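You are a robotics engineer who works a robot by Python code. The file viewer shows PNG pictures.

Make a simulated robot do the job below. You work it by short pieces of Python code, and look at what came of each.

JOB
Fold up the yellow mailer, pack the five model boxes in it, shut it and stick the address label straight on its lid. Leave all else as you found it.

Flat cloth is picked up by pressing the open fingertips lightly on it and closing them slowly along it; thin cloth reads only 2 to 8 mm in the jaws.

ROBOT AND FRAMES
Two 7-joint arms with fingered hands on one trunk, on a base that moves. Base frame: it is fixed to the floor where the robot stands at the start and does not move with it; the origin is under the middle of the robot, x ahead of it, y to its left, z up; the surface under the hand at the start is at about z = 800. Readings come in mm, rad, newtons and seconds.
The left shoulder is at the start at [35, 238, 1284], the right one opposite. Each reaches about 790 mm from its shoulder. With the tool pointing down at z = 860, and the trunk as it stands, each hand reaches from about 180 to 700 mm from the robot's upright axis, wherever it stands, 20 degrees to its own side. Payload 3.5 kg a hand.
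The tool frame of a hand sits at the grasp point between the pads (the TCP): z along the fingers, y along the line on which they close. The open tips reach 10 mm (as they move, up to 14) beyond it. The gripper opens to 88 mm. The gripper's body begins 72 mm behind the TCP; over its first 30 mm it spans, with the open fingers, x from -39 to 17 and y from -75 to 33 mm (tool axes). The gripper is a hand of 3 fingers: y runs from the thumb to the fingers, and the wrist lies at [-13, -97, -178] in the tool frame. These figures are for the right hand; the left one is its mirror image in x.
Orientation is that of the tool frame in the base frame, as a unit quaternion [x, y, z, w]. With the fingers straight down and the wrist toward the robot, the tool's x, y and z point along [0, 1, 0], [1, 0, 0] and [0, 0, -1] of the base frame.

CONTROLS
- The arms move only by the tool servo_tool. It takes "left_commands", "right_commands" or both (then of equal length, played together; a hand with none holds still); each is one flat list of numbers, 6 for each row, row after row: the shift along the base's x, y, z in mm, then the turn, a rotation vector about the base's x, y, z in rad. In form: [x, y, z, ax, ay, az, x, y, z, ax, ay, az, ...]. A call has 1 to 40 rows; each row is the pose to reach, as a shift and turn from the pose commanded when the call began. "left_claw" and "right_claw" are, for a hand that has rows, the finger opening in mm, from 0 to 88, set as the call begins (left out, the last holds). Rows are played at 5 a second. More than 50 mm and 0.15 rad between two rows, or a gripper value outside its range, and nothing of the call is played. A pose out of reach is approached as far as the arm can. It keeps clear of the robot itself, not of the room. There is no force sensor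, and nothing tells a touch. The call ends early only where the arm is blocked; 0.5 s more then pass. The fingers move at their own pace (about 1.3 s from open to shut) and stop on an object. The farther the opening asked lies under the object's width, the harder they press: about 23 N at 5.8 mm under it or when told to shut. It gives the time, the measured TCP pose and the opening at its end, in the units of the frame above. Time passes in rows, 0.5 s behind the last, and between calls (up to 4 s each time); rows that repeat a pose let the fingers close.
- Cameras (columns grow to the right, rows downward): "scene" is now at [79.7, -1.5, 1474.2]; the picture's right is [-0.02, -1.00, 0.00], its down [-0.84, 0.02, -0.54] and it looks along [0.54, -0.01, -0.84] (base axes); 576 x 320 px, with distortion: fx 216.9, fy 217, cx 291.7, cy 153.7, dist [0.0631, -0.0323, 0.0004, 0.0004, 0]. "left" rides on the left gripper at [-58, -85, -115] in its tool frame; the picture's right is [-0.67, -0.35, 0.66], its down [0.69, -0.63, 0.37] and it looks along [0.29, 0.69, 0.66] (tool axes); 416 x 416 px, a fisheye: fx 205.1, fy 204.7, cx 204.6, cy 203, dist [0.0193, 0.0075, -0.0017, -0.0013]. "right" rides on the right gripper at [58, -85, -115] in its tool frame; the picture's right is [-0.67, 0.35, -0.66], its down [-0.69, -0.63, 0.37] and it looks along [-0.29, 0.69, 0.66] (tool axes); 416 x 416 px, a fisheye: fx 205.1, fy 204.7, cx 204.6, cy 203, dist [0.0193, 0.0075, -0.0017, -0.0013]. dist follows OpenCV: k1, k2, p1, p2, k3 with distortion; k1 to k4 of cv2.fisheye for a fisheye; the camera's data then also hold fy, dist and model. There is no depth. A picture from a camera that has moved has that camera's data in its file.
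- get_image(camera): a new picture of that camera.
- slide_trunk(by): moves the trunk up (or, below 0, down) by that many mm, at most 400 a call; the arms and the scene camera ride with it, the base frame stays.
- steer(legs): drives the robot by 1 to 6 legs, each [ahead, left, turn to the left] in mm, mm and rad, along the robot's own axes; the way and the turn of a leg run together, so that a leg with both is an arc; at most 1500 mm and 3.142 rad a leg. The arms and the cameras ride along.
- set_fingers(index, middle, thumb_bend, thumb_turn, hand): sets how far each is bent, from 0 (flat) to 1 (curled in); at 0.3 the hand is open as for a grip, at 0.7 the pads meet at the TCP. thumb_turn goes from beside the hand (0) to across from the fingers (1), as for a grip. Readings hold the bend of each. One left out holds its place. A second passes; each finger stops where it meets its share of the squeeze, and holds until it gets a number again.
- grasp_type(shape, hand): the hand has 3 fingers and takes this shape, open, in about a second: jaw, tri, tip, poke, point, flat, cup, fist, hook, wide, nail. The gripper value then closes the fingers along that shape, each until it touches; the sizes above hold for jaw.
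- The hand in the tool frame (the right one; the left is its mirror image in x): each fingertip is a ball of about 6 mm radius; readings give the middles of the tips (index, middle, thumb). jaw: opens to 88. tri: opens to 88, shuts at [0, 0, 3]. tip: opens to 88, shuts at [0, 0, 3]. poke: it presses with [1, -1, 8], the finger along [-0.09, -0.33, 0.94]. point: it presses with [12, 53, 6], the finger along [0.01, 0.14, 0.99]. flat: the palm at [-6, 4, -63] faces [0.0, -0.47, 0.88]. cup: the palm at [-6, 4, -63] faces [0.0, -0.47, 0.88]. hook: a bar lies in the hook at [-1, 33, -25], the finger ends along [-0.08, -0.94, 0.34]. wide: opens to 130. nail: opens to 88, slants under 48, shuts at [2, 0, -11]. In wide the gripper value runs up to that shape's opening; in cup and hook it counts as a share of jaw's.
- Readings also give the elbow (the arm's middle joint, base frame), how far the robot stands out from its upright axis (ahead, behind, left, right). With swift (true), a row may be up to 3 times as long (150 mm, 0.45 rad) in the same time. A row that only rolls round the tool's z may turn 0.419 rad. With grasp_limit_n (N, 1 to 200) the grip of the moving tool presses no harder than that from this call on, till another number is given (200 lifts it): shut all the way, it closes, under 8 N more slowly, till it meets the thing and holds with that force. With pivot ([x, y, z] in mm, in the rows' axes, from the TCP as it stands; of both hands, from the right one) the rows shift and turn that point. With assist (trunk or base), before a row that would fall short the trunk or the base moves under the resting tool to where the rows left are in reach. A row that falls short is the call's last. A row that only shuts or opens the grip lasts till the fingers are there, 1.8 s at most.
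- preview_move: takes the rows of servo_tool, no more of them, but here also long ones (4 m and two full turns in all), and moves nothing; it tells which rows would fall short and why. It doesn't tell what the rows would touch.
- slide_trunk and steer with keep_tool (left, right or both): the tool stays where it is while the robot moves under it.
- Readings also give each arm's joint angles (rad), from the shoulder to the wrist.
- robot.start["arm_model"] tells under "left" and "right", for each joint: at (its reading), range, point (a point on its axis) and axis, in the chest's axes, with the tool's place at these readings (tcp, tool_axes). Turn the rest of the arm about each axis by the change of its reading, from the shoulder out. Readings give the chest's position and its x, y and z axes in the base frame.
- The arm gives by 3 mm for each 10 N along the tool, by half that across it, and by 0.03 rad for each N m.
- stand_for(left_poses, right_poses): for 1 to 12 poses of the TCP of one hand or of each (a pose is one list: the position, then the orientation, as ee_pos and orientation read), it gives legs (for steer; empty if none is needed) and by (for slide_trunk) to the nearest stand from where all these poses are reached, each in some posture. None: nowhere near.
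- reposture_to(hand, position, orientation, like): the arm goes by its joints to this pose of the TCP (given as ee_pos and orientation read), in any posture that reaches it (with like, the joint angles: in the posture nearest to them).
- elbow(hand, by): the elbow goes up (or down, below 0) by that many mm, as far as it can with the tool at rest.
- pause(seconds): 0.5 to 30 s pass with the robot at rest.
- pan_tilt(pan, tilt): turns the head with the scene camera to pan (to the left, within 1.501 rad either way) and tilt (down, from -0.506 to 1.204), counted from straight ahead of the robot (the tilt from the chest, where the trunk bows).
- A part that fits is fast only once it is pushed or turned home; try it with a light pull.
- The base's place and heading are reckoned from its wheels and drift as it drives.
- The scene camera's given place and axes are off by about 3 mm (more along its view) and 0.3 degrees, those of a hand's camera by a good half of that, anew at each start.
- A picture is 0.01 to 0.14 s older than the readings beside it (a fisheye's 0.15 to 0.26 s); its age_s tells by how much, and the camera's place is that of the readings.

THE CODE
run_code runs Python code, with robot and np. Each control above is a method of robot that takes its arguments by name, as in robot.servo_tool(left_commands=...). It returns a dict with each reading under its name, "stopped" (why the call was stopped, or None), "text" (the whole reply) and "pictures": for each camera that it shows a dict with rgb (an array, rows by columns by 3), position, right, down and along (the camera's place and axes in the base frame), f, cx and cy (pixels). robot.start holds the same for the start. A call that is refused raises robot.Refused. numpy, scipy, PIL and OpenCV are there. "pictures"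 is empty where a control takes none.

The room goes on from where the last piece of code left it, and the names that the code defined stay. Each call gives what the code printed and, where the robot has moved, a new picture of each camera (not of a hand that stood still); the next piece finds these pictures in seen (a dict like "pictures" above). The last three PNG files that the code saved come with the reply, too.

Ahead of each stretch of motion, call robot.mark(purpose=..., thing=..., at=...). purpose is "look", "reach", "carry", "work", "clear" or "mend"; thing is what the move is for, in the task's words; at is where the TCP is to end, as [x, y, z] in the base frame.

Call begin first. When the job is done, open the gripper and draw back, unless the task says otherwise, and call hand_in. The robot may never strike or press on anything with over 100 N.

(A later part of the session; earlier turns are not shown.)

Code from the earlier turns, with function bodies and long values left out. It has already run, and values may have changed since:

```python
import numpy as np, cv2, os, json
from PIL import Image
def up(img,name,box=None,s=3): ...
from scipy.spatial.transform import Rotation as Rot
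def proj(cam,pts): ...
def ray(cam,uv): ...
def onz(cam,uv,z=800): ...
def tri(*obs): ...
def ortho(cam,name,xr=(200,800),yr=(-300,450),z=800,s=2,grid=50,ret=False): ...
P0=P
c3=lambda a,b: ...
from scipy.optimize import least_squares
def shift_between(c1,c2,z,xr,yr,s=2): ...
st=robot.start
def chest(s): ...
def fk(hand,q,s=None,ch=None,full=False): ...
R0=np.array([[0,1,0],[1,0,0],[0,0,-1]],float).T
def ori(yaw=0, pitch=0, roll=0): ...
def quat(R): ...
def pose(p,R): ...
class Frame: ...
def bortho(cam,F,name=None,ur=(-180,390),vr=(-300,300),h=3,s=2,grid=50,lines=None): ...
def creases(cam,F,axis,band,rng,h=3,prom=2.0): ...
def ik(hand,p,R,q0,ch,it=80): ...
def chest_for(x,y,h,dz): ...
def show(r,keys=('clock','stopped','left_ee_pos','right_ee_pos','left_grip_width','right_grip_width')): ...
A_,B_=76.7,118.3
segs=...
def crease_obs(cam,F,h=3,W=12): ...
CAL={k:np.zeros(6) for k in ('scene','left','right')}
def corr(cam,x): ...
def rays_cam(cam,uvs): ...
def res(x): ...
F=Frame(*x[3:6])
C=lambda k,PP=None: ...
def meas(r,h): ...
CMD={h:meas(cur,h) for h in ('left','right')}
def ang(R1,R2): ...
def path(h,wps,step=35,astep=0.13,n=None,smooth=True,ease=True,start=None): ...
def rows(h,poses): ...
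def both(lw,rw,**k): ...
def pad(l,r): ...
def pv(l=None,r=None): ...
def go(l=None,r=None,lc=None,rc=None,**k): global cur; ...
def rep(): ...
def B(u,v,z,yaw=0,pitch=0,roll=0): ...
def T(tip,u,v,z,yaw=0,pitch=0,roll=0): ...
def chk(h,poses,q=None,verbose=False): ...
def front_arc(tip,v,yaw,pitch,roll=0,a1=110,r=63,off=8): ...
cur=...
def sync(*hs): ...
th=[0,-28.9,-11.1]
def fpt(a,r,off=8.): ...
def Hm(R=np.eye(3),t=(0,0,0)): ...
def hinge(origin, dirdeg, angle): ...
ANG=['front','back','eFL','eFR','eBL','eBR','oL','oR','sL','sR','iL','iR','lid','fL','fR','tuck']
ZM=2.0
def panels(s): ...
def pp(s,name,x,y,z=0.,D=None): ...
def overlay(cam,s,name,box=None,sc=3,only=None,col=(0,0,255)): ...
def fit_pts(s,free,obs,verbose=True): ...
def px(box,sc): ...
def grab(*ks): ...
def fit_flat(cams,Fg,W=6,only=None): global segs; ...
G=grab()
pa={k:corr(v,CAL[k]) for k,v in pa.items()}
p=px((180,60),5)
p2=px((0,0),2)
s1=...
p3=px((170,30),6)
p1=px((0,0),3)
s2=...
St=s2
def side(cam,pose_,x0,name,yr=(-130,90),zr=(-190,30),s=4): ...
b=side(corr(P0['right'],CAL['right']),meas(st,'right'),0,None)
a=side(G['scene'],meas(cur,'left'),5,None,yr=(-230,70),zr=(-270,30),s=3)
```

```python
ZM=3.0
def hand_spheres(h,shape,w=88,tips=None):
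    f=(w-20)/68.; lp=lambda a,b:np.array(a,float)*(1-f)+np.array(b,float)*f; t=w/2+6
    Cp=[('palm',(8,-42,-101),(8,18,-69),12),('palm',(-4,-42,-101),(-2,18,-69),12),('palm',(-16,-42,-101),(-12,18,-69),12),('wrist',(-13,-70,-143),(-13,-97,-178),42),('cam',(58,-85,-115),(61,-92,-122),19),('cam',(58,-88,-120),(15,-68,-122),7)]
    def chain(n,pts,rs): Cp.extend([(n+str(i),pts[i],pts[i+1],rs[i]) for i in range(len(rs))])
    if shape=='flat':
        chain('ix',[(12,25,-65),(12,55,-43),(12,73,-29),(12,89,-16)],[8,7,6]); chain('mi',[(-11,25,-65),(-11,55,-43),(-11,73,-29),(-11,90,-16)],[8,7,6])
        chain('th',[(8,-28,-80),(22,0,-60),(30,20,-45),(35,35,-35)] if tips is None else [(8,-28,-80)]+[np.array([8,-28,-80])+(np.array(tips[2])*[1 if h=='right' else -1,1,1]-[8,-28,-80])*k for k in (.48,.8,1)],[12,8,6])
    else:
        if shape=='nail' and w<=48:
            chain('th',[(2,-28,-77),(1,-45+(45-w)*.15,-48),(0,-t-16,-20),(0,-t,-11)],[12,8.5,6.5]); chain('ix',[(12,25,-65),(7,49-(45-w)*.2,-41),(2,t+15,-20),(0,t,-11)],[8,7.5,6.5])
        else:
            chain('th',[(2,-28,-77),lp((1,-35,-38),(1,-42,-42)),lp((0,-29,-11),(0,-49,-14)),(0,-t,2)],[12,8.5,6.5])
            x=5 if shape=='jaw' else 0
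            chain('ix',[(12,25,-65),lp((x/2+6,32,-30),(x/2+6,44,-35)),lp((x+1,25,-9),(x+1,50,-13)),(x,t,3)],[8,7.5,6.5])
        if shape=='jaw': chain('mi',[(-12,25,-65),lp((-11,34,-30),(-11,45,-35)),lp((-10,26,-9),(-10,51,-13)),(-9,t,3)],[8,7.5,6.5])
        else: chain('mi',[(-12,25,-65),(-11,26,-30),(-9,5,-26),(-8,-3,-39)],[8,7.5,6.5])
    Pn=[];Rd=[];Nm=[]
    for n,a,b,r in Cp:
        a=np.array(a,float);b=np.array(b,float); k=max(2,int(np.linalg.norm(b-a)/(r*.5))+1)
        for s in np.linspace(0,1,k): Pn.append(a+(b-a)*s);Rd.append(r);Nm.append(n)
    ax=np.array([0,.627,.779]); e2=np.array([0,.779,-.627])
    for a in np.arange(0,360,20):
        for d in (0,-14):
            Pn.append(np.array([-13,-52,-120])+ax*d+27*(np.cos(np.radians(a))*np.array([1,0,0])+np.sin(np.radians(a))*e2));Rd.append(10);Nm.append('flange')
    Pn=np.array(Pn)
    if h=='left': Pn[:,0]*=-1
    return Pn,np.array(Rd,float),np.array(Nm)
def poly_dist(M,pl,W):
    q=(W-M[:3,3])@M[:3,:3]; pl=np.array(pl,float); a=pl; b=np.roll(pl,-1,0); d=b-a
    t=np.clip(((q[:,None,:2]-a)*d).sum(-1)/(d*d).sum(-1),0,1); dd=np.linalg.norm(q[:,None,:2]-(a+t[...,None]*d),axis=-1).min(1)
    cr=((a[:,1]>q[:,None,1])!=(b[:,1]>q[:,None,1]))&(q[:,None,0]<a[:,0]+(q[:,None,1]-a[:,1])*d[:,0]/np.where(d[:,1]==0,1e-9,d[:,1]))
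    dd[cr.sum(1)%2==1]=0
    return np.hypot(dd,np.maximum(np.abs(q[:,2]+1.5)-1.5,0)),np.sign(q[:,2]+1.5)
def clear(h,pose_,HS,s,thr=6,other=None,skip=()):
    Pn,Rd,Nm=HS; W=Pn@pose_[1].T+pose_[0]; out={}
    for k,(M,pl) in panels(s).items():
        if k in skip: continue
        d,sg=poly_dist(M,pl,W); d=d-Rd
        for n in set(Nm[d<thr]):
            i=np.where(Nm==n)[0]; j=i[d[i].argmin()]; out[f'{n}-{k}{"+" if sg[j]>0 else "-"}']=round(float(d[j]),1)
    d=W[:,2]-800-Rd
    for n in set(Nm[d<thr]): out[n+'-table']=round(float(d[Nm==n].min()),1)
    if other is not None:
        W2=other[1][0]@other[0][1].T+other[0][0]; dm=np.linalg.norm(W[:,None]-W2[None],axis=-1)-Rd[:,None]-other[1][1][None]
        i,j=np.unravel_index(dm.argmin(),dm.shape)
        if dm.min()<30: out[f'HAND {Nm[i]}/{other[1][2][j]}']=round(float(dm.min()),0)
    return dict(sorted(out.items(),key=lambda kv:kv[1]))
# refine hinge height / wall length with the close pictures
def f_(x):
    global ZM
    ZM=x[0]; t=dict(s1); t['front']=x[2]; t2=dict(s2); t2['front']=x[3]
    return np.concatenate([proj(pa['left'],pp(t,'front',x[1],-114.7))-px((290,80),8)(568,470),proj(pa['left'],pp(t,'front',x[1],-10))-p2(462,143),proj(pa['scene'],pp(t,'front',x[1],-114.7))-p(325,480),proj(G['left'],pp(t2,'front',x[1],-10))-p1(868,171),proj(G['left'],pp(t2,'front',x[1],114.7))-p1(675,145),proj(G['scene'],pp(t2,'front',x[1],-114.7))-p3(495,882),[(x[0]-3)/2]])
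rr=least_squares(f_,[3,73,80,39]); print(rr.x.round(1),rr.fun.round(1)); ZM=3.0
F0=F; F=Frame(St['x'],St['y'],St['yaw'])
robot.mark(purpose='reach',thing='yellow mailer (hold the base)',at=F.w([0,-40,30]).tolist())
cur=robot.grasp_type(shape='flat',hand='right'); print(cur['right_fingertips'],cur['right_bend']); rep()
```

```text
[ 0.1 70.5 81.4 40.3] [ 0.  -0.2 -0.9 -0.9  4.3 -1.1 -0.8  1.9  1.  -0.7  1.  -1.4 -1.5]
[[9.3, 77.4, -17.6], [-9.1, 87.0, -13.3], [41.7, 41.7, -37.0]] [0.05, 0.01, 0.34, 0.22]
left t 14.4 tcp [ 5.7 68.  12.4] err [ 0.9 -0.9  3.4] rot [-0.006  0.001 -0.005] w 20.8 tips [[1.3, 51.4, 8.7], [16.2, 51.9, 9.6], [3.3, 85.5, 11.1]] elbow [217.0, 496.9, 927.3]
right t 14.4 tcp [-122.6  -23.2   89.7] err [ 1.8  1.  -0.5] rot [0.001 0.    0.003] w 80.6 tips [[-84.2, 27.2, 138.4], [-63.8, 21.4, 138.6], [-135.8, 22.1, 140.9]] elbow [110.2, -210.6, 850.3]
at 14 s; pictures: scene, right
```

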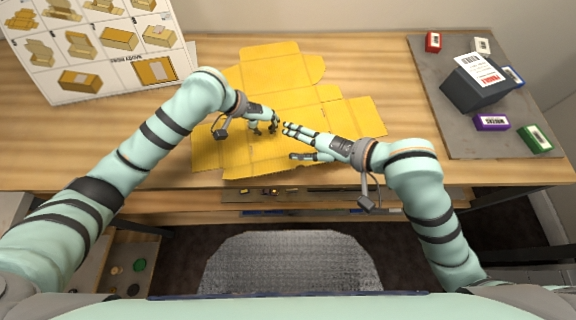

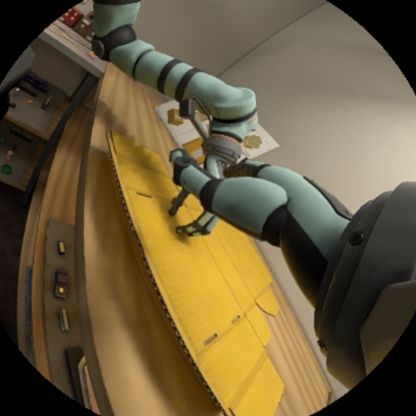

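```python
ZM=1.5
def poly_dist(M,pl,W):
    q=(W-M[:3,3])@M[:3,:3]; pl=np.array(pl,float); a=pl; b=np.roll(pl,-1,0); d=b-a
    t=np.clip(((q[:,None,:2]-a)*d).sum(-1)/(d*d).sum(-1),0,1); dd=np.linalg.norm(q[:,None,:2]-(a+t[...,None]*d),axis=-1).min(1)
    cr=((a[:,1]>q[:,None,1])!=(b[:,1]>q[:,None,1]))&(q[:,None,0]<a[:,0]+(q[:,None,1]-a[:,1])*d[:,0]/np.where(d[:,1]==0,1e-9,d[:,1]))
    dd[cr.sum(1)%2==1]=0
    return np.hypot(dd,np.maximum(np.abs(q[:,2])-1.5,0)),np.sign(q[:,2])
St['front']=41
HF=hand_spheres('right','flat',tips=cur['right_fingertips']); HNL=hand_spheres('left','nail',45)
mid=[-9.1,87,-13.3]
hold=T(mid,30,12,9.5,20,8,-9)
print('hold',clear('right',hold,HF,St,thr=15),[F.l(hold[0]+hold[1]@t).round(1) for t in cur['right_fingertips']])
def lid_state(a,k=1.):
    s=dict(St); e=min(1,(a+8)/45.)*k; s.update(back=a,lid=e*(12-5*np.cos(np.radians(a))),fL=e*17); return s
def lid_pose(a,phi,yaw,pitch,lx=24,ly=30):
    s=lid_state(a); tip=pp(s,'fL',lx,-ly,-8.)
    R=F.R@Rot.from_euler('y',-phi,degrees=True).as_matrix()@ori(yaw,pitch)
    return (tip-R@np.array(th),R),s
for yaw,pitch in ((-65,30),(-80,35),(-90,40)):
  for pm in (70,90):
    print(yaw,pitch,pm); ps=[]
    for a in (15,40,65,90,110,131):
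        phi=min(a*pm/120,pm); po,s=lid_pose(a,phi,yaw,pitch); ps.append(po)
        print('  ',a,clear('left',po,HNL,s,thr=4,other=(hold,HF)))
    E,Q,PT=chk('left',path('left',ps)); print('   ik',E.max().round(1),Q[-1].round(2),PT[-1,3].round(0),PT[-1,5].round(0))
print(clear('right',hold,HF,lid_state(135),thr=25))
```

```text
hold {'ix2-base+': 0.1, 'ix2-table': 3.1, 'mi2-base+': 3.9, 'mi2-table': 6.9, 'th2-base+': 9.5, 'ix1-base+': 9.6, 'th2-table': 12.5, 'ix1-table': 12.6, 'mi1-base+': 13.2, 'flange-front+': 15.0} [array([14.1, 26.1,  9.5]), array([30. , 12. ,  9.5]), array([-33.3,  45.2,  18.5])]
-65 30 70
   15 {'th1-fL-': -1.6, 'th2-fL-': -0.1}
   40 {'th1-fL-': -1.5, 'th2-fL-': -0.1}
   65 {'th1-fL-': -2.8, 'th2-fL-': -0.1, 'mi1-fL+': 0.5, 'mi2-fL+': 1.5, 'ix2-lid+': 1.6, 'th0-fL+': 3.5}
   90 {'mi1-fL+': -6.4, 'ix2-lid+': -6.0, 'mi2-fL+': -5.4, 'th1-fL-': -4.0, 'mi1-lid+': -1.9, 'mi0-lid+': -1.5, 'th2-fL-': -0.6, 'th0-fL+': -0.3, 'mi0-fL+': -0.2, 'ix1-lid+': 1.5, 'mi2-lid+': 3.6}
   110 {'mi0-lid-': -8.0, 'mi1-lid-': -7.5, 'mi1-fL-': -7.5, 'ix1-lid+': -7.0, 'ix2-lid+': -6.5, 'mi2-fL-': -6.5, 'mi0-fL+': -6.0, 'th1-fL-': -5.3, 'th0-fL+': -3.8, 'th2-fL-': -1.2, 'mi2-lid-': 2.7, 'palm-fL+': 2.8}
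   131 {'cam-table': -18.8, 'palm-fL-': -11.8, 'th0-fL+': -10.2, 'ix0-lid-': -8.0, 'cam-eFL-': -7.7, 'th1-fL-': -7.6, 'ix1-lid-': -7.5, 'cam-oL+': -6.9, 'cam-sL+': -6.2, 'cam-iL+': -6.2, 'mi0-fL-': -4.1, 'th2-fL-': -2.2, 'mi0-lid-': 0.2, 'mi2-fL-': 0.4, 'mi1-fL-': 3.7}
   ik 0.1 [-0.08  0.11 -0.11  1.98  2.02 -0.8  -2.42] [-388.  356.   42.] [-116.  267.   66.]
-65 30 90
   15 {'th1-fL-': -1.3, 'th2-fL-': -0.1}
   40 {'th1-fL-': -0.7, 'th2-fL-': -0.2}
   65 {'th1-fL-': -1.6, 'th2-fL-': -0.1}
   90 {'th1-fL-': -2.5, 'th2-fL-': -0.1, 'mi1-fL+': 1.8, 'mi2-fL+': 2.8, 'ix2-lid+': 3.0}
   110 {'cam-iL+': -19.0, 'cam-table': -16.1, 'cam-sL+': -12.7, 'cam-oL+': -9.2, 'th1-fL-': -3.2, 'mi1-fL+': -1.8, 'ix2-lid+': -1.0, 'mi2-fL+': -0.8, 'th2-fL-': -0.1, 'th0-fL+': 2.3, 'mi1-lid+': 3.9}
   131 {'cam-table': -47.0, 'wrist-table': -16.6, 'mi0-lid+': -7.5, 'mi1-fL+': -7.5, 'mi1-lid+': -7.1, 'cam-iL-': -7.0, 'ix2-lid+': -6.5, 'mi2-fL-': -6.5, 'th1-fL-': -4.9, 'ix1-lid+': -4.2, 'mi0-fL+': -4.1, 'th0-fL+': -2.6, 'wrist-iL+': -1.8, 'th2-fL-': -1.0, 'cam-sL-': -0.3, 'mi2-lid+': 2.7, 'cam-oL-': 3.6}
   ik 0.0 [-0.05 -0.04  0.02  1.82  2.3  -1.18 -2.84] [-389.  312.   40.] [-106.  267.   25.]
-80 35 70
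   15 {'th1-fL-': -1.2, 'th2-fL-': -0.2}
   40 {'th2-fL-': -0.2, 'th1-fL-': 0.0, 'th0-fL+': 3.3}
   65 {'th1-fL-': -0.8, 'th2-fL-': -0.2, 'th0-fL+': 0.3}
   90 {'th0-fL+': -3.1, 'th1-fL-': -1.7, 'mi1-fL+': -1.1, 'th2-fL-': -0.2, 'mi2-fL+': -0.1}
   110 {'mi1-fL+': -6.6, 'th0-fL+': -6.3, 'mi2-fL+': -5.6, 'palm-fL+': -4.4, 'th1-fL-': -2.4, 'mi1-lid+': -2.1, 'mi0-lid+': -0.8, 'th2-fL-': -0.1, 'ix2-lid+': 1.0, 'mi0-fL+': 1.4, 'mi2-lid+': 2.1}
   131 {'palm-fL+': -12.0, 'th0-fL-': -12.0, 'mi0-fL-': -8.0, 'ix2-lid+': -6.5, 'mi0-lid-': -6.4, 'ix1-lid+': -5.3, 'cam-iL+': -4.7, 'mi1-lid-': -3.5, 'mi1-fL-': -3.3, 'th1-fL-': -2.1, 'cam-table': -1.8, 'mi2-fL-': -1.5, 'th2-fL-': -0.1, 'mi2-lid-': 2.2}
   ik 0.1 [-0.    0.14 -0.04  2.01  1.85 -1.1  -2.14] [-364.  362.   41.] [-92. 284.  94.]
-80 35 90
   15 {'th1-fL-': -1.0, 'th2-fL-': -0.2}
   40 {'th2-fL-': -0.2, 'th1-fL-': 0.5}
   65 {'th2-fL-': -0.2, 'th1-fL-': -0.1, 'th0-fL+': 3.0}
   90 {'th1-fL-': -0.6, 'th2-fL-': -0.2, 'th0-fL+': 0.9}
   110 {'th1-fL-': -1.2, 'th0-fL+': -0.7, 'th2-fL-': -0.2, 'cam-iL+': 1.1, 'mi1-fL+': 3.2}
   131 {'cam-table': -25.3, 'cam-iL-': -17.3, 'th0-fL+': -5.3, 'mi1-fL+': -4.8, 'mi2-fL+': -3.8, 'th1-fL-': -2.2, 'palm-fL+': -1.0, 'th2-fL-': -0.1, 'mi1-lid+': -0.0, 'mi0-lid+': 2.0, 'ix2-lid+': 2.8, 'mi2-lid+': 3.0, 'mi0-fL+': 3.7}
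   ik 0.1 [-0.02  0.03  0.03  1.91  2.05 -1.25 -2.63] [-376.  332.   39.] [-93. 284.  60.]
-90 40 70
   15 {'th1-fL-': -0.7, 'th2-fL-': -0.2, 'th0-fL+': 3.4}
   40 {'th2-fL-': -0.3, 'th1-fL-': 1.5, 'th0-fL-': 1.5}
   65 {'th0-fL+': -0.7, 'th2-fL-': -0.2, 'th1-fL-': 1.2}
   90 {'th0-fL+': -3.5, 'palm-fL+': -0.4, 'th2-fL-': -0.2, 'th1-fL-': 1.3, 'mi1-fL+': 1.9, 'mi2-fL+': 2.4}
   110 {'palm-fL+': -10.7, 'th0-fL+': -6.9, 'mi2-fL+': -3.6, 'mi1-fL+': -3.5, 'th2-fL-': -0.2, 'th1-fL-': 1.8, 'mi1-lid+': 2.7}
   131 {'palm-fL-': -12.0, 'mi0-lid+': -8.0, 'mi0-fL+': -8.0, 'mi1-lid+': -7.5, 'mi1-fL-': -7.5, 'th0-fL-': -6.0, 'mi2-fL-': -4.0, 'th2-fL-': -0.1, 'ix2-lid+': 0.1, 'mi2-lid-': 2.4, 'th1-fL-': 3.9}
   ik 0.2 [ 0.07  0.19 -0.01  2.01  1.86 -1.31 -2.  ] [-337.  372.   43.] [-70. 292. 114.]
-90 40 90
   15 {'th1-fL-': -0.6, 'th2-fL-': -0.2, 'th0-fL+': 3.9}
   40 {'th2-fL-': -0.3, 'th1-fL-': 1.6, 'th0-fL-': 2.7}
   65 {'th2-fL-': -0.3, 'th0-fL-': 1.2, 'th1-fL-': 1.5}
   90 {'th2-fL-': -0.3, 'th0-fL-': -0.2, 'th1-fL-': 1.3}
   110 {'th0-fL-': -1.7, 'th2-fL-': -0.2, 'th1-fL-': 1.2}
   131 {'cam-iL+': -9.2, 'palm-fL+': -7.6, 'cam-table': -6.2, 'th0-fL+': -5.8, 'mi1-fL+': -1.7, 'mi2-fL+': -1.6, 'th2-fL-': -0.2, 'th1-fL-': 1.5}
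   ik 0.1 [ 0.02  0.09  0.03  1.95  1.93 -1.36 -2.47] [-358.  347.   39.] [-80. 292.  86.]
{'wrist-tuck+': -28.9, 'wrist-lid+': -9.2, 'flange-tuck+': -7.8, 'flange-lid+': -7.5, 'ix2-base+': 0.1, 'ix2-table': 3.1, 'mi2-base+': 3.9, 'mi2-table': 6.9, 'th2-base+': 9.5, 'ix1-base+': 9.6, 'th2-table': 12.5, 'ix1-table': 12.6, 'mi1-base+': 13.2, 'flange-front+': 15.0, 'th1-base+': 15.1, 'mi2-back+': 15.4, 'mi1-table': 16.2, 'th0-front+': 16.3, 'th1-table': 18.1, 'palm-lid+': 18.4, 'palm-front+': 19.4, 'ix0-base+': 19.8, 'mi1-back+': 19.9, 'mi0-lid+': 21.2, 'mi1-lid+': 22.2, 'ix0-table': 22.8, 'wrist-front+': 23.0, 'th0-base+': 23.1, 'mi0-base+': 23.4, 'mi2-lid+': 24.1, 'ix2-back+': 24.2}
at 14 s; pictures: none, as the robot has not moved
```

```python
def clearances(pose_,HS,s,D=None,skip=(),other=None):
    Pn,Rd,Nm=HS; W=Pn@pose_[1].T+pose_[0]; D=D or panels(s); ds=[W[:,2]-800-Rd]
    for k,(M,pl) in D.items():
        if k in skip: continue
        ds.append(poly_dist(M,pl,W)[0]-Rd)
    if other is not None:
        W2=other[1][0]@other[0][1].T+other[0][0]; ds.append((np.linalg.norm(W[:,None]-W2[None],axis=-1)-Rd[:,None]-other[1][1][None]).min(1)-15)
    return np.min(ds,0)
def opt_ori(tipw,tip,HS,s,Rprev,marg,w=12.,other=None,skip=()):
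    D=panels(s); m=np.array([marg.get(n,marg['*']) for n in HS[2]],float); tip=np.array(tip,float)
    def f(x):
        R=Rot.from_rotvec(x).as_matrix()@Rprev
        return np.r_[np.maximum(m-clearances((tipw-R@tip,R),HS,s,D,skip,other),0),w*x]
    x=least_squares(f,np.zeros(3),diff_step=None,max_nfev=30).x; R=Rot.from_rotvec(x).as_matrix()@Rprev
    return (tipw-R@tip,R)
def ypr(R,Fr=None):
    e=Rot.from_matrix((Fr or F).R.T@R@R0.T).as_euler('ZXY',degrees=True); return np.round([e[0],-e[2],e[1]],0)
for hp in ((15,10,0,12),(20,10,8,12),(20,10,10,14)):
    hold=T(mid,hp[0],hp[1],9.5,hp[2],hp[3],-7); print(hp,clear('right',hold,HF,lid_state(133),thr=8),[F.l(hold[0]+hold[1]@t).round(1) for t in cur['right_fingertips']])
    E,Q,PT=chk('right',path('right',[hold])); print('   ik',E.max().round(1),Q[-1].round(2),PT[-1,3].round(0),PT[-1,5].round(0))
hold=T(mid,20,10,9.5,8,12,-7)
marg={'*':8,'th2':-5,'th1':1,'th0':4,'cam':15,'wrist':15}
LP=[]
for a in (10,25,40,55,70,85,100,115,125,133):
    s=lid_state(a); tipw=pp(s,'fL',24,-30,-8.)
    yaw=np.interp(a,[0,50,133],[-70,-88,-100]); pitch=np.interp(a,[0,40,133],[22,38,65]); phi=a*0.72
    Rg=F.R@Rot.from_euler('y',-phi,degrees=True).as_matrix()@ori(yaw,pitch)
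    po=opt_ori(tipw,th,HNL,s,Rg,marg,w=25,other=(hold,HF)); LP.append((a,po))
    print(a,F.l(tipw).round(0),'dev',round(np.degrees(ang(po[1],Rg))),'z',(F.R.T@po[1][:,2]).round(2),'y',(F.R.T@po[1][:,1]).round(2),clear('left',po,HNL,s,thr=6,other=(hold,HF)))
E,Q,PT=chk('left',path('left',[p_ for a,p_ in LP])); print('   ik',E.max().round(1),Q[-1].round(2),PT[-1,3].round(0),PT[-1,5].round(0))
```

```text
(15, 10, 0, 12) {'th0-front+': -0.8, 'ix2-base+': 1.0, 'palm-front+': 3.3, 'mi2-base+': 4.0, 'ix2-table': 4.0, 'mi2-table': 7.0, 'th2-base+': 8.0} [array([ 4.7, 28.5,  9.5]), array([15. , 10. ,  9.5]), array([-34.2,  62.1,  17. ])]
   ik 0.0 [-0.04 -0.24 -0.63  1.98 -0.25 -1.35  0.61] [-462.  -62.   52.] [-199.   21.  132.]
(20, 10, 8, 12) {'ix2-base+': 1.0, 'th0-front+': 1.3, 'palm-front+': 3.9, 'mi2-base+': 4.0, 'ix2-table': 4.0, 'mi2-table': 7.0, 'wrist-tuck+': 7.2, 'th2-base+': 8.0} [array([ 7.2, 26.9,  9.5]), array([20. , 10. ,  9.5]), array([-36. ,  54.7,  17. ])]
   ik 0.0 [ 0.01 -0.15 -0.58  2.02 -0.04 -1.35  0.47] [-454.  -92.   44.] [-194.   -9.  132.]
(20, 10, 10, 14) {'th0-front+': -2.9, 'palm-front+': -1.2, 'ix2-base+': 1.0, 'ix2-table': 4.0, 'mi2-base+': 4.1, 'th2-base+': 6.3, 'mi2-table': 7.1} [array([ 6.6, 26.4,  9.1]), array([20. , 10. ,  9.5]), array([-37.9,  52.5,  15.3])]
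   ik 0.0 [-0.01 -0.13 -0.56  2.02 -0.02 -1.26  0.4 ] [-461.  -96.   44.] [-197.  -18.  124.]
10 [179. 132.  16.] dev 6 z [ 0.28 -0.5  -0.82] y [ 0.19 -0.81  0.56] {'th1-fL-': -1.5, 'th2-fL-': -0.2, 'th1-table': 5.9}
25 [170. 132.  45.] dev 3 z [ 0.36 -0.56 -0.74] y [-0.02 -0.8   0.6 ] {'th1-fL-': -0.3, 'th2-fL-': -0.2}
40 [153. 132.  70.] dev 0 z [ 0.43 -0.61 -0.66] y [-0.23 -0.78  0.58] {'th2-fL-': -0.2, 'th1-fL-': 1.4, 'th0-fL+': 4.0}
55 [132. 132.  88.] dev 1 z [ 0.49 -0.69 -0.54] y [-0.42 -0.73  0.54] {'th2-fL-': -0.3, 'th1-fL-': 2.9, 'th0-fL-': 3.4}
70 [107. 132. 100.] dev 1 z [ 0.52 -0.74 -0.43] y [-0.57 -0.67  0.47] {'th2-fL-': -0.3, 'th0-fL-': 3.7, 'th1-fL-': 4.6}
85 [ 80. 132. 104.] dev 1 z [ 0.54 -0.78 -0.33] y [-0.7  -0.62  0.34] {'th2-fL-': -0.3, 'th0-fL-': 3.8}
100 [ 53. 132. 101.] dev 6 z [ 0.58 -0.8  -0.18] y [-0.79 -0.6   0.13] {'th2-fL-': -0.3, 'th0-fL-': 4.4}
115 [ 27. 132.  91.] dev 13 z [ 0.57 -0.82 -0.01] y [-0.82 -0.57 -0.09] {'th2-fL-': -0.3, 'th0-fL-': 5.6}
125 [ 12. 132.  81.] dev 18 z [ 0.52 -0.85  0.05] y [-0.8  -0.51 -0.3 ] {'th2-fL-': -0.3, 'mi2-fL+': 5.7}
133 [  2. 132.  71.] dev 22 z [ 0.48 -0.87  0.09] y [-0.76 -0.46 -0.47] {'th2-fL-': -0.4, 'mi2-fL+': 5.2}
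   ik 0.1 [ 0.16  0.18  0.08  1.84  2.08 -1.81 -2.72] [-308.  364.   45.] [-32. 308.  98.]
at 14 s; pictures: none, as the robot has not moved
```

```python
def chkpath(l,r,HL,HR,s,thr=3):
    n=max(len(l or []),len(r or []))
    for i in range(n):
        pl=(l[min(i,len(l)-1)] if l else CMD['left']); pr=(r[min(i,len(r)-1)] if r else CMD['right']); si=s(i) if callable(s) else s
        a=clear('left',pl,HL,si,thr,other=(pr,HR)) if l else {}; b=clear('right',pr,HR,si,thr,other=None if l else (pl,HL)) if r else {}
        if a or b: print('  row',i+1,'L',a,'R',b)
hold=T(mid,20,12,9.5,18,9,-8)
lw=[B(12,74,34,-84,0),T(th,160,153,42,-62,10)]
rw=[T(mid,-30,10,80,32,16,-4),T(mid,20,12,24,18,9,-8)]
l,r=both(lw,rw)
chkpath(l,r,hand_spheres('left','jaw',20),HF,St)
t=pv(l,r)
if 'short' not in t:
    robot.mark(purpose='reach',thing='yellow mailer (lid flap)',at=l[-1][0].tolist())
    go(l,r)
    cur=robot.grasp_type(shape='nail',hand='left'); rep()
    G=grab(); overlay(G['left'],St,'a.png',sc=3); overlay(G['scene'],St,'b.png',box=(170,30,410,210),sc=5)
```

```text
preview: every row is in reach
left fingertips at the last pose, as now bent (base frame): [[609.0, 309.0, 835.0], [619.0, 319.0, 836.0], [589.0, 335.0, 831.0]]
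right fingertips at the last pose, as now bent (base frame): [[467.0, 183.0, 824.0], [486.0, 174.0, 824.0], [416.0, 190.0, 834.0]]
left t 16.3 tcp [174.9 125.4  36.1] err [ 0.7 -0.8  0. ] rot [-0.009  0.003 -0.006] w 20.1 tips [[178.1, 108.3, 36.2], [191.1, 114.7, 36.2], [168.1, 139.5, 29.7]] elbow [243.0, 489.3, 949.2]
right t 16.3 tcp [-59.1  -6.   -3.8] err [ 2.3  2.8 -0. ] rot [-0.     0.     0.002] w 80.6 tips [[9.4, 31.0, 27.2], [23.3, 15.9, 26.9], [-33.6, 45.6, 37.4]] elbow [139.3, -136.4, 844.5]
left t 17.2 tcp [174.6 125.1  35.7] err [ 0.4 -1.  -0.4] rot [-0.009 -0.001 -0.005] w 83.1 tips [[197.0, 81.8, 42.5], [176.7, 136.6, 72.3], [152.7, 168.0, 25.6]] elbow [243.0, 489.3, 949.2]
right t 17.2 tcp [-59.3  -6.2  -3.9] err [ 2.   2.7 -0.1] rot [0.004 0.002 0.005] w 80.6 tips [[9.1, 30.9, 27.2], [23.0, 15.9, 26.8], [-34.2, 44.6, 38.4]] elbow [139.3, -136.4, 844.5]
at 17 s; pictures: scene, right, left, a.png, b.png
```

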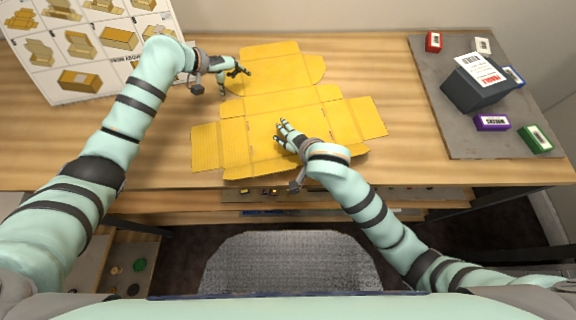

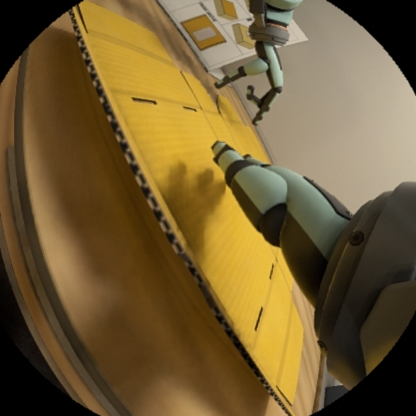

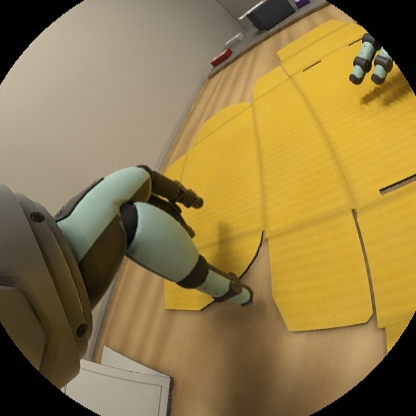

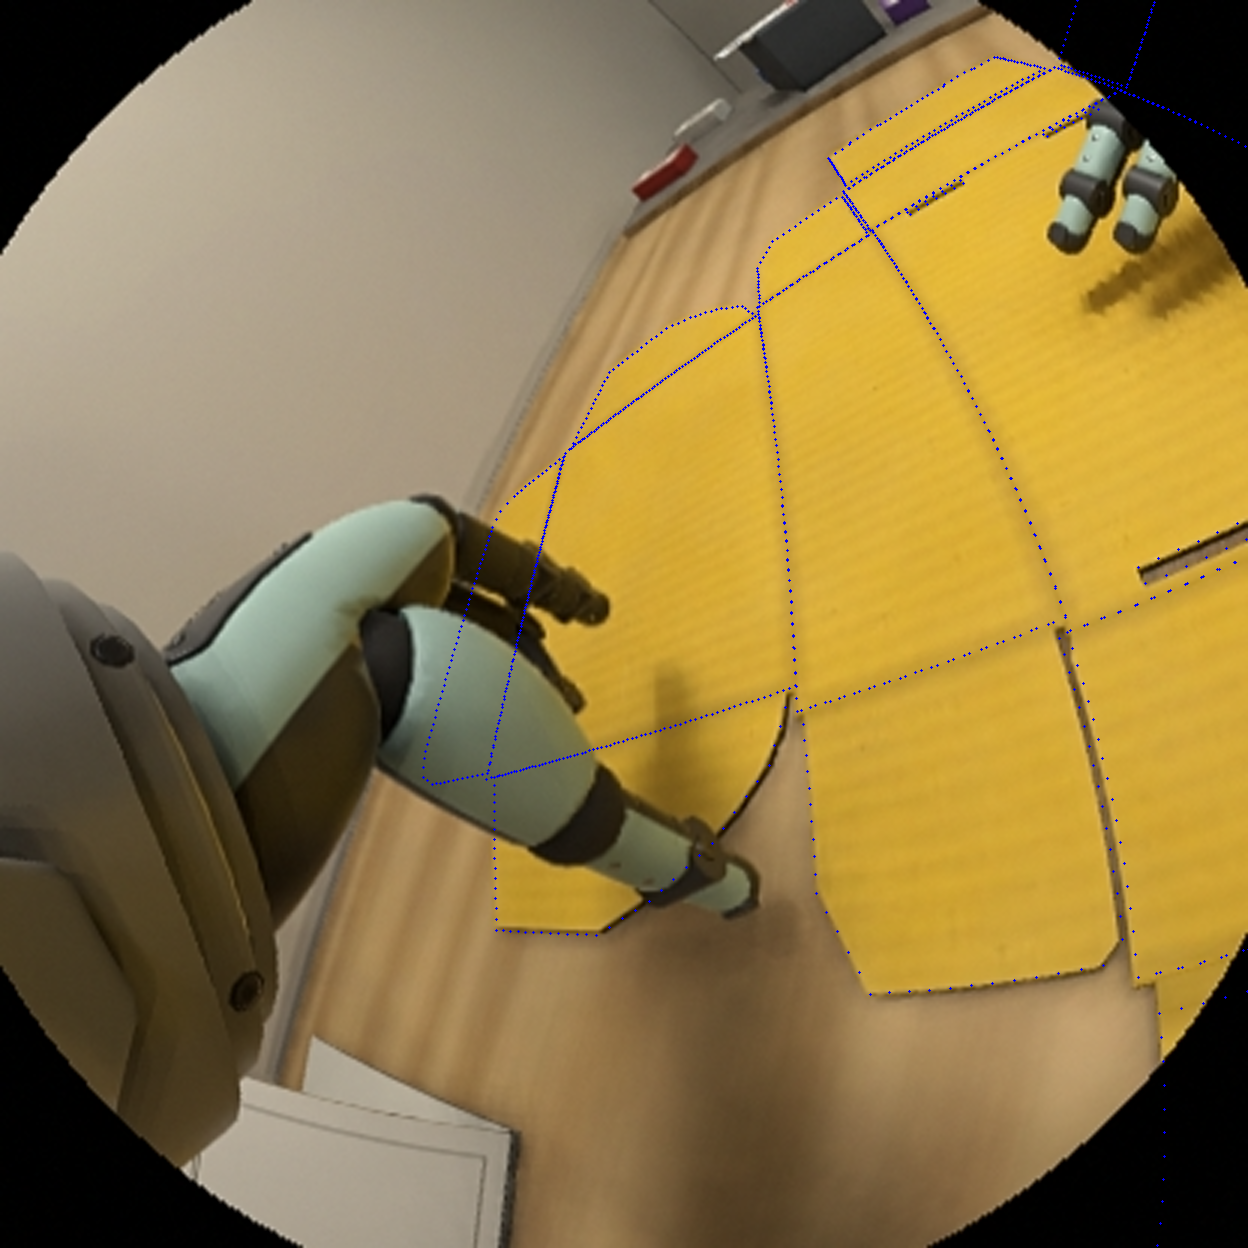

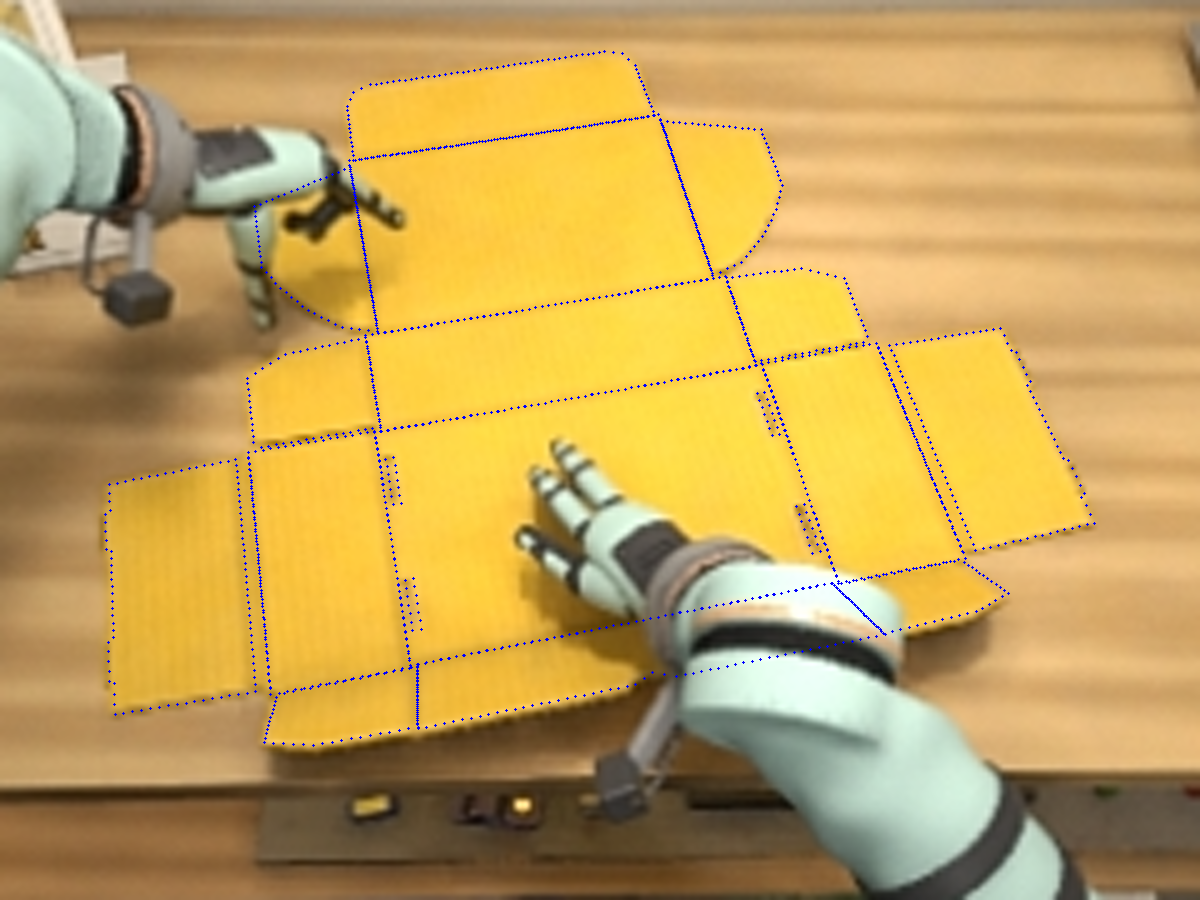

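```python
sync('right')
print(cur['right_fingertips'])
mid=cur['right_fingertips'][1]
hold=T(mid,20,12,1.0,18,7,-8)
l,r=both([T(th,161,152,20,-62,10),T(th,163,149,5.5,-62,10)],[hold],n=None) if False else (path('left',[T(th,161,152,22,-62,10),T(th,163,149,5.5,-62,10)],n=7),path('right',[hold],n=7))
robot.mark(purpose='reach',thing='yellow mailer (lid flap)',at=l[-1][0].tolist())
go(l,r,lc=45); print(cur['left_fingertips'],cur['right_fingertips'])
G=grab('left','right'); up(G['left']['rgb'],'a.png',box=(130,150,330,350),s=6); up(G['right']['rgb'],'b.png',box=(170,40,310,180),s=8)
```

```text
[[9.4, 80.8, -20.3], [-9.0, 88.7, -16.1], [34.2, 46.7, -40.6]]
left t 19.1 tcp [178.2 121.1   0.8] err [ 1.  -1.   1.2] rot [-0.003  0.004 -0.004] w 44.1 tips [[190.2, 98.1, 16.7], [180.8, 133.7, 38.9], [165.6, 147.6, 7.7]] elbow [242.3, 473.7, 941.7]
right t 19.1 tcp [-64.2  -9.9 -24.4] err [-0.8 -0.3  2.4] rot [ 0.002 -0.01   0.002] w 0.0 tips [[6.1, 27.1, 6.6], [20.8, 11.5, 7.6], [-37.8, 41.1, 16.8]] elbow [150.3, -155.8, 845.2]
[[-0.2, 28.3, -11.1], [7.9, -3.1, -39.3], [1.1, -27.6, -11.9]] [[9.0, 82.0, -21.9], [-10.4, 90.8, -19.0], [34.2, 46.7, -40.6]]
at 19 s; pictures: scene, right, left, a.png, b.png
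```

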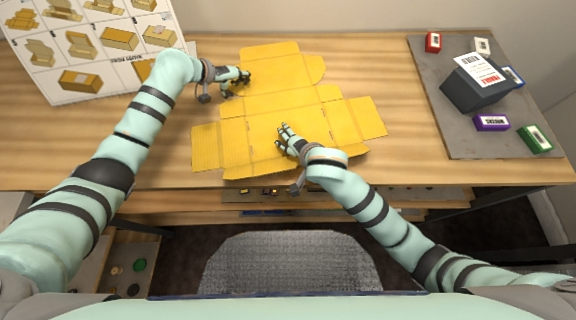

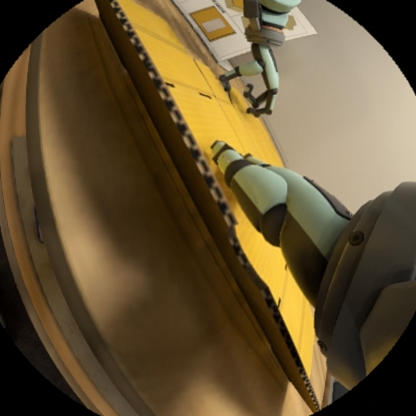

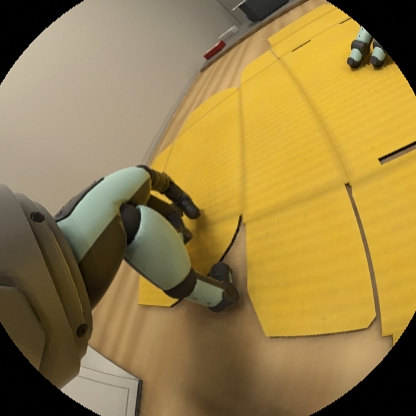

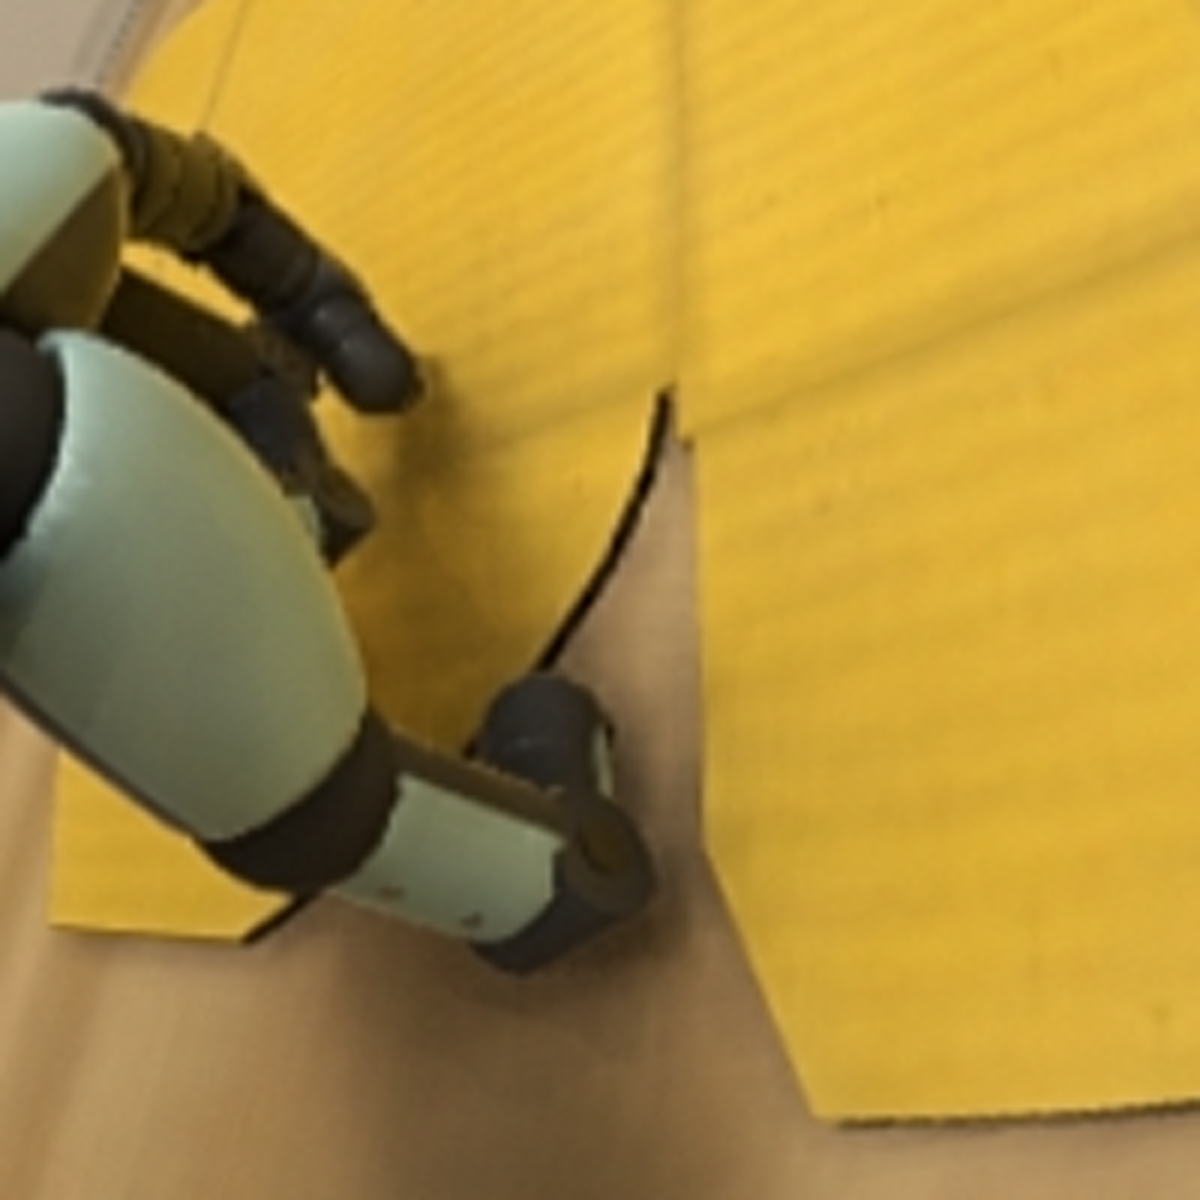

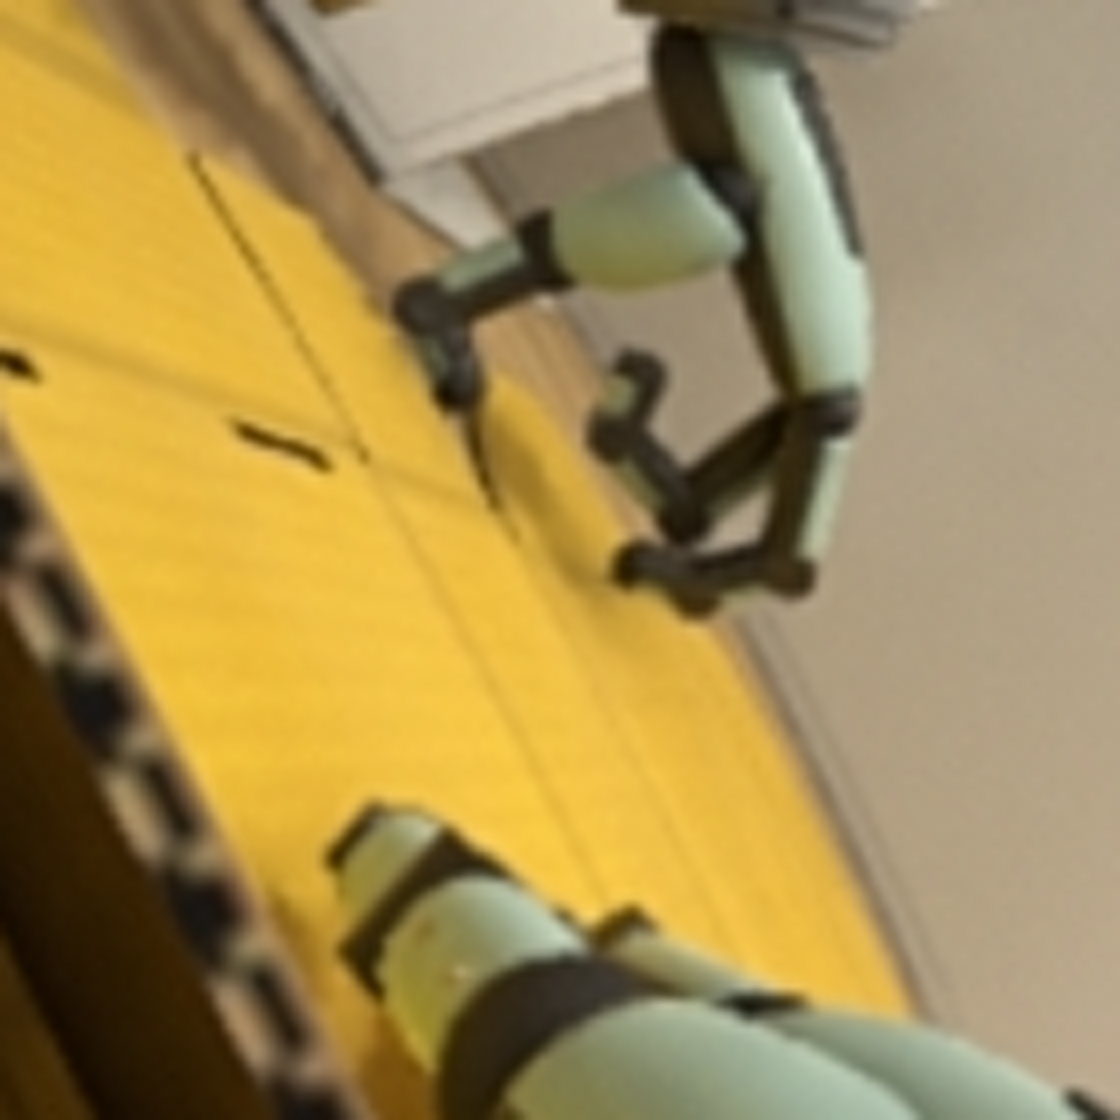

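```python
l=[T(th,163+.58*d,149-.81*d,5.5,-62,pt) for d,pt in ((4,10),(8,10),(12,11),(16,13),(19,15))]
r=path('right',[T(mid,20,12,-1.5,18,7,-8)],n=2)
robot.mark(purpose='work',thing='yellow mailer (lid flap)',at=l[-1][0].tolist())
go(l,r); print(cur['left_fingertips'],cur['right_fingertips'])
G=grab(); up(G['left']['rgb'],'a.png',box=(130,150,330,350),s=5); up(G['right']['rgb'],'b.png',box=(170,40,310,180),s=7); overlay(G['scene'],St,'c.png',box=(170,30,410,210),sc=5)
```

```text
left t 20.6 tcp [189.4 107.1   2.8] err [0.9 0.6 0.5] rot [-0.004  0.002 -0.006] w 44.7 tips [[200.6, 85.4, 20.9], [190.3, 122.6, 39.9], [173.7, 133.7, 5.5]] elbow [247.0, 466.9, 939.6]
right t 20.6 tcp [-64.6 -10.2 -24.1] err [-1.2 -0.6  5.2] rot [ 0.004 -0.02  -0.   ] w 80.6 tips [[5.0, 27.1, 7.2], [18.9, 11.1, 8.0], [-38.5, 40.7, 17.4]] elbow [148.5, -155.7, 846.0]
[[-0.2, 28.3, -11.1], [7.9, -3.1, -39.3], [-1.5, -29.1, -10.7]] [[9.7, 81.6, -21.6], [-9.8, 89.6, -18.4], [34.2, 46.7, -40.6]]
at 21 s; pictures: scene, right, left, a.png, b.png, c.png
```

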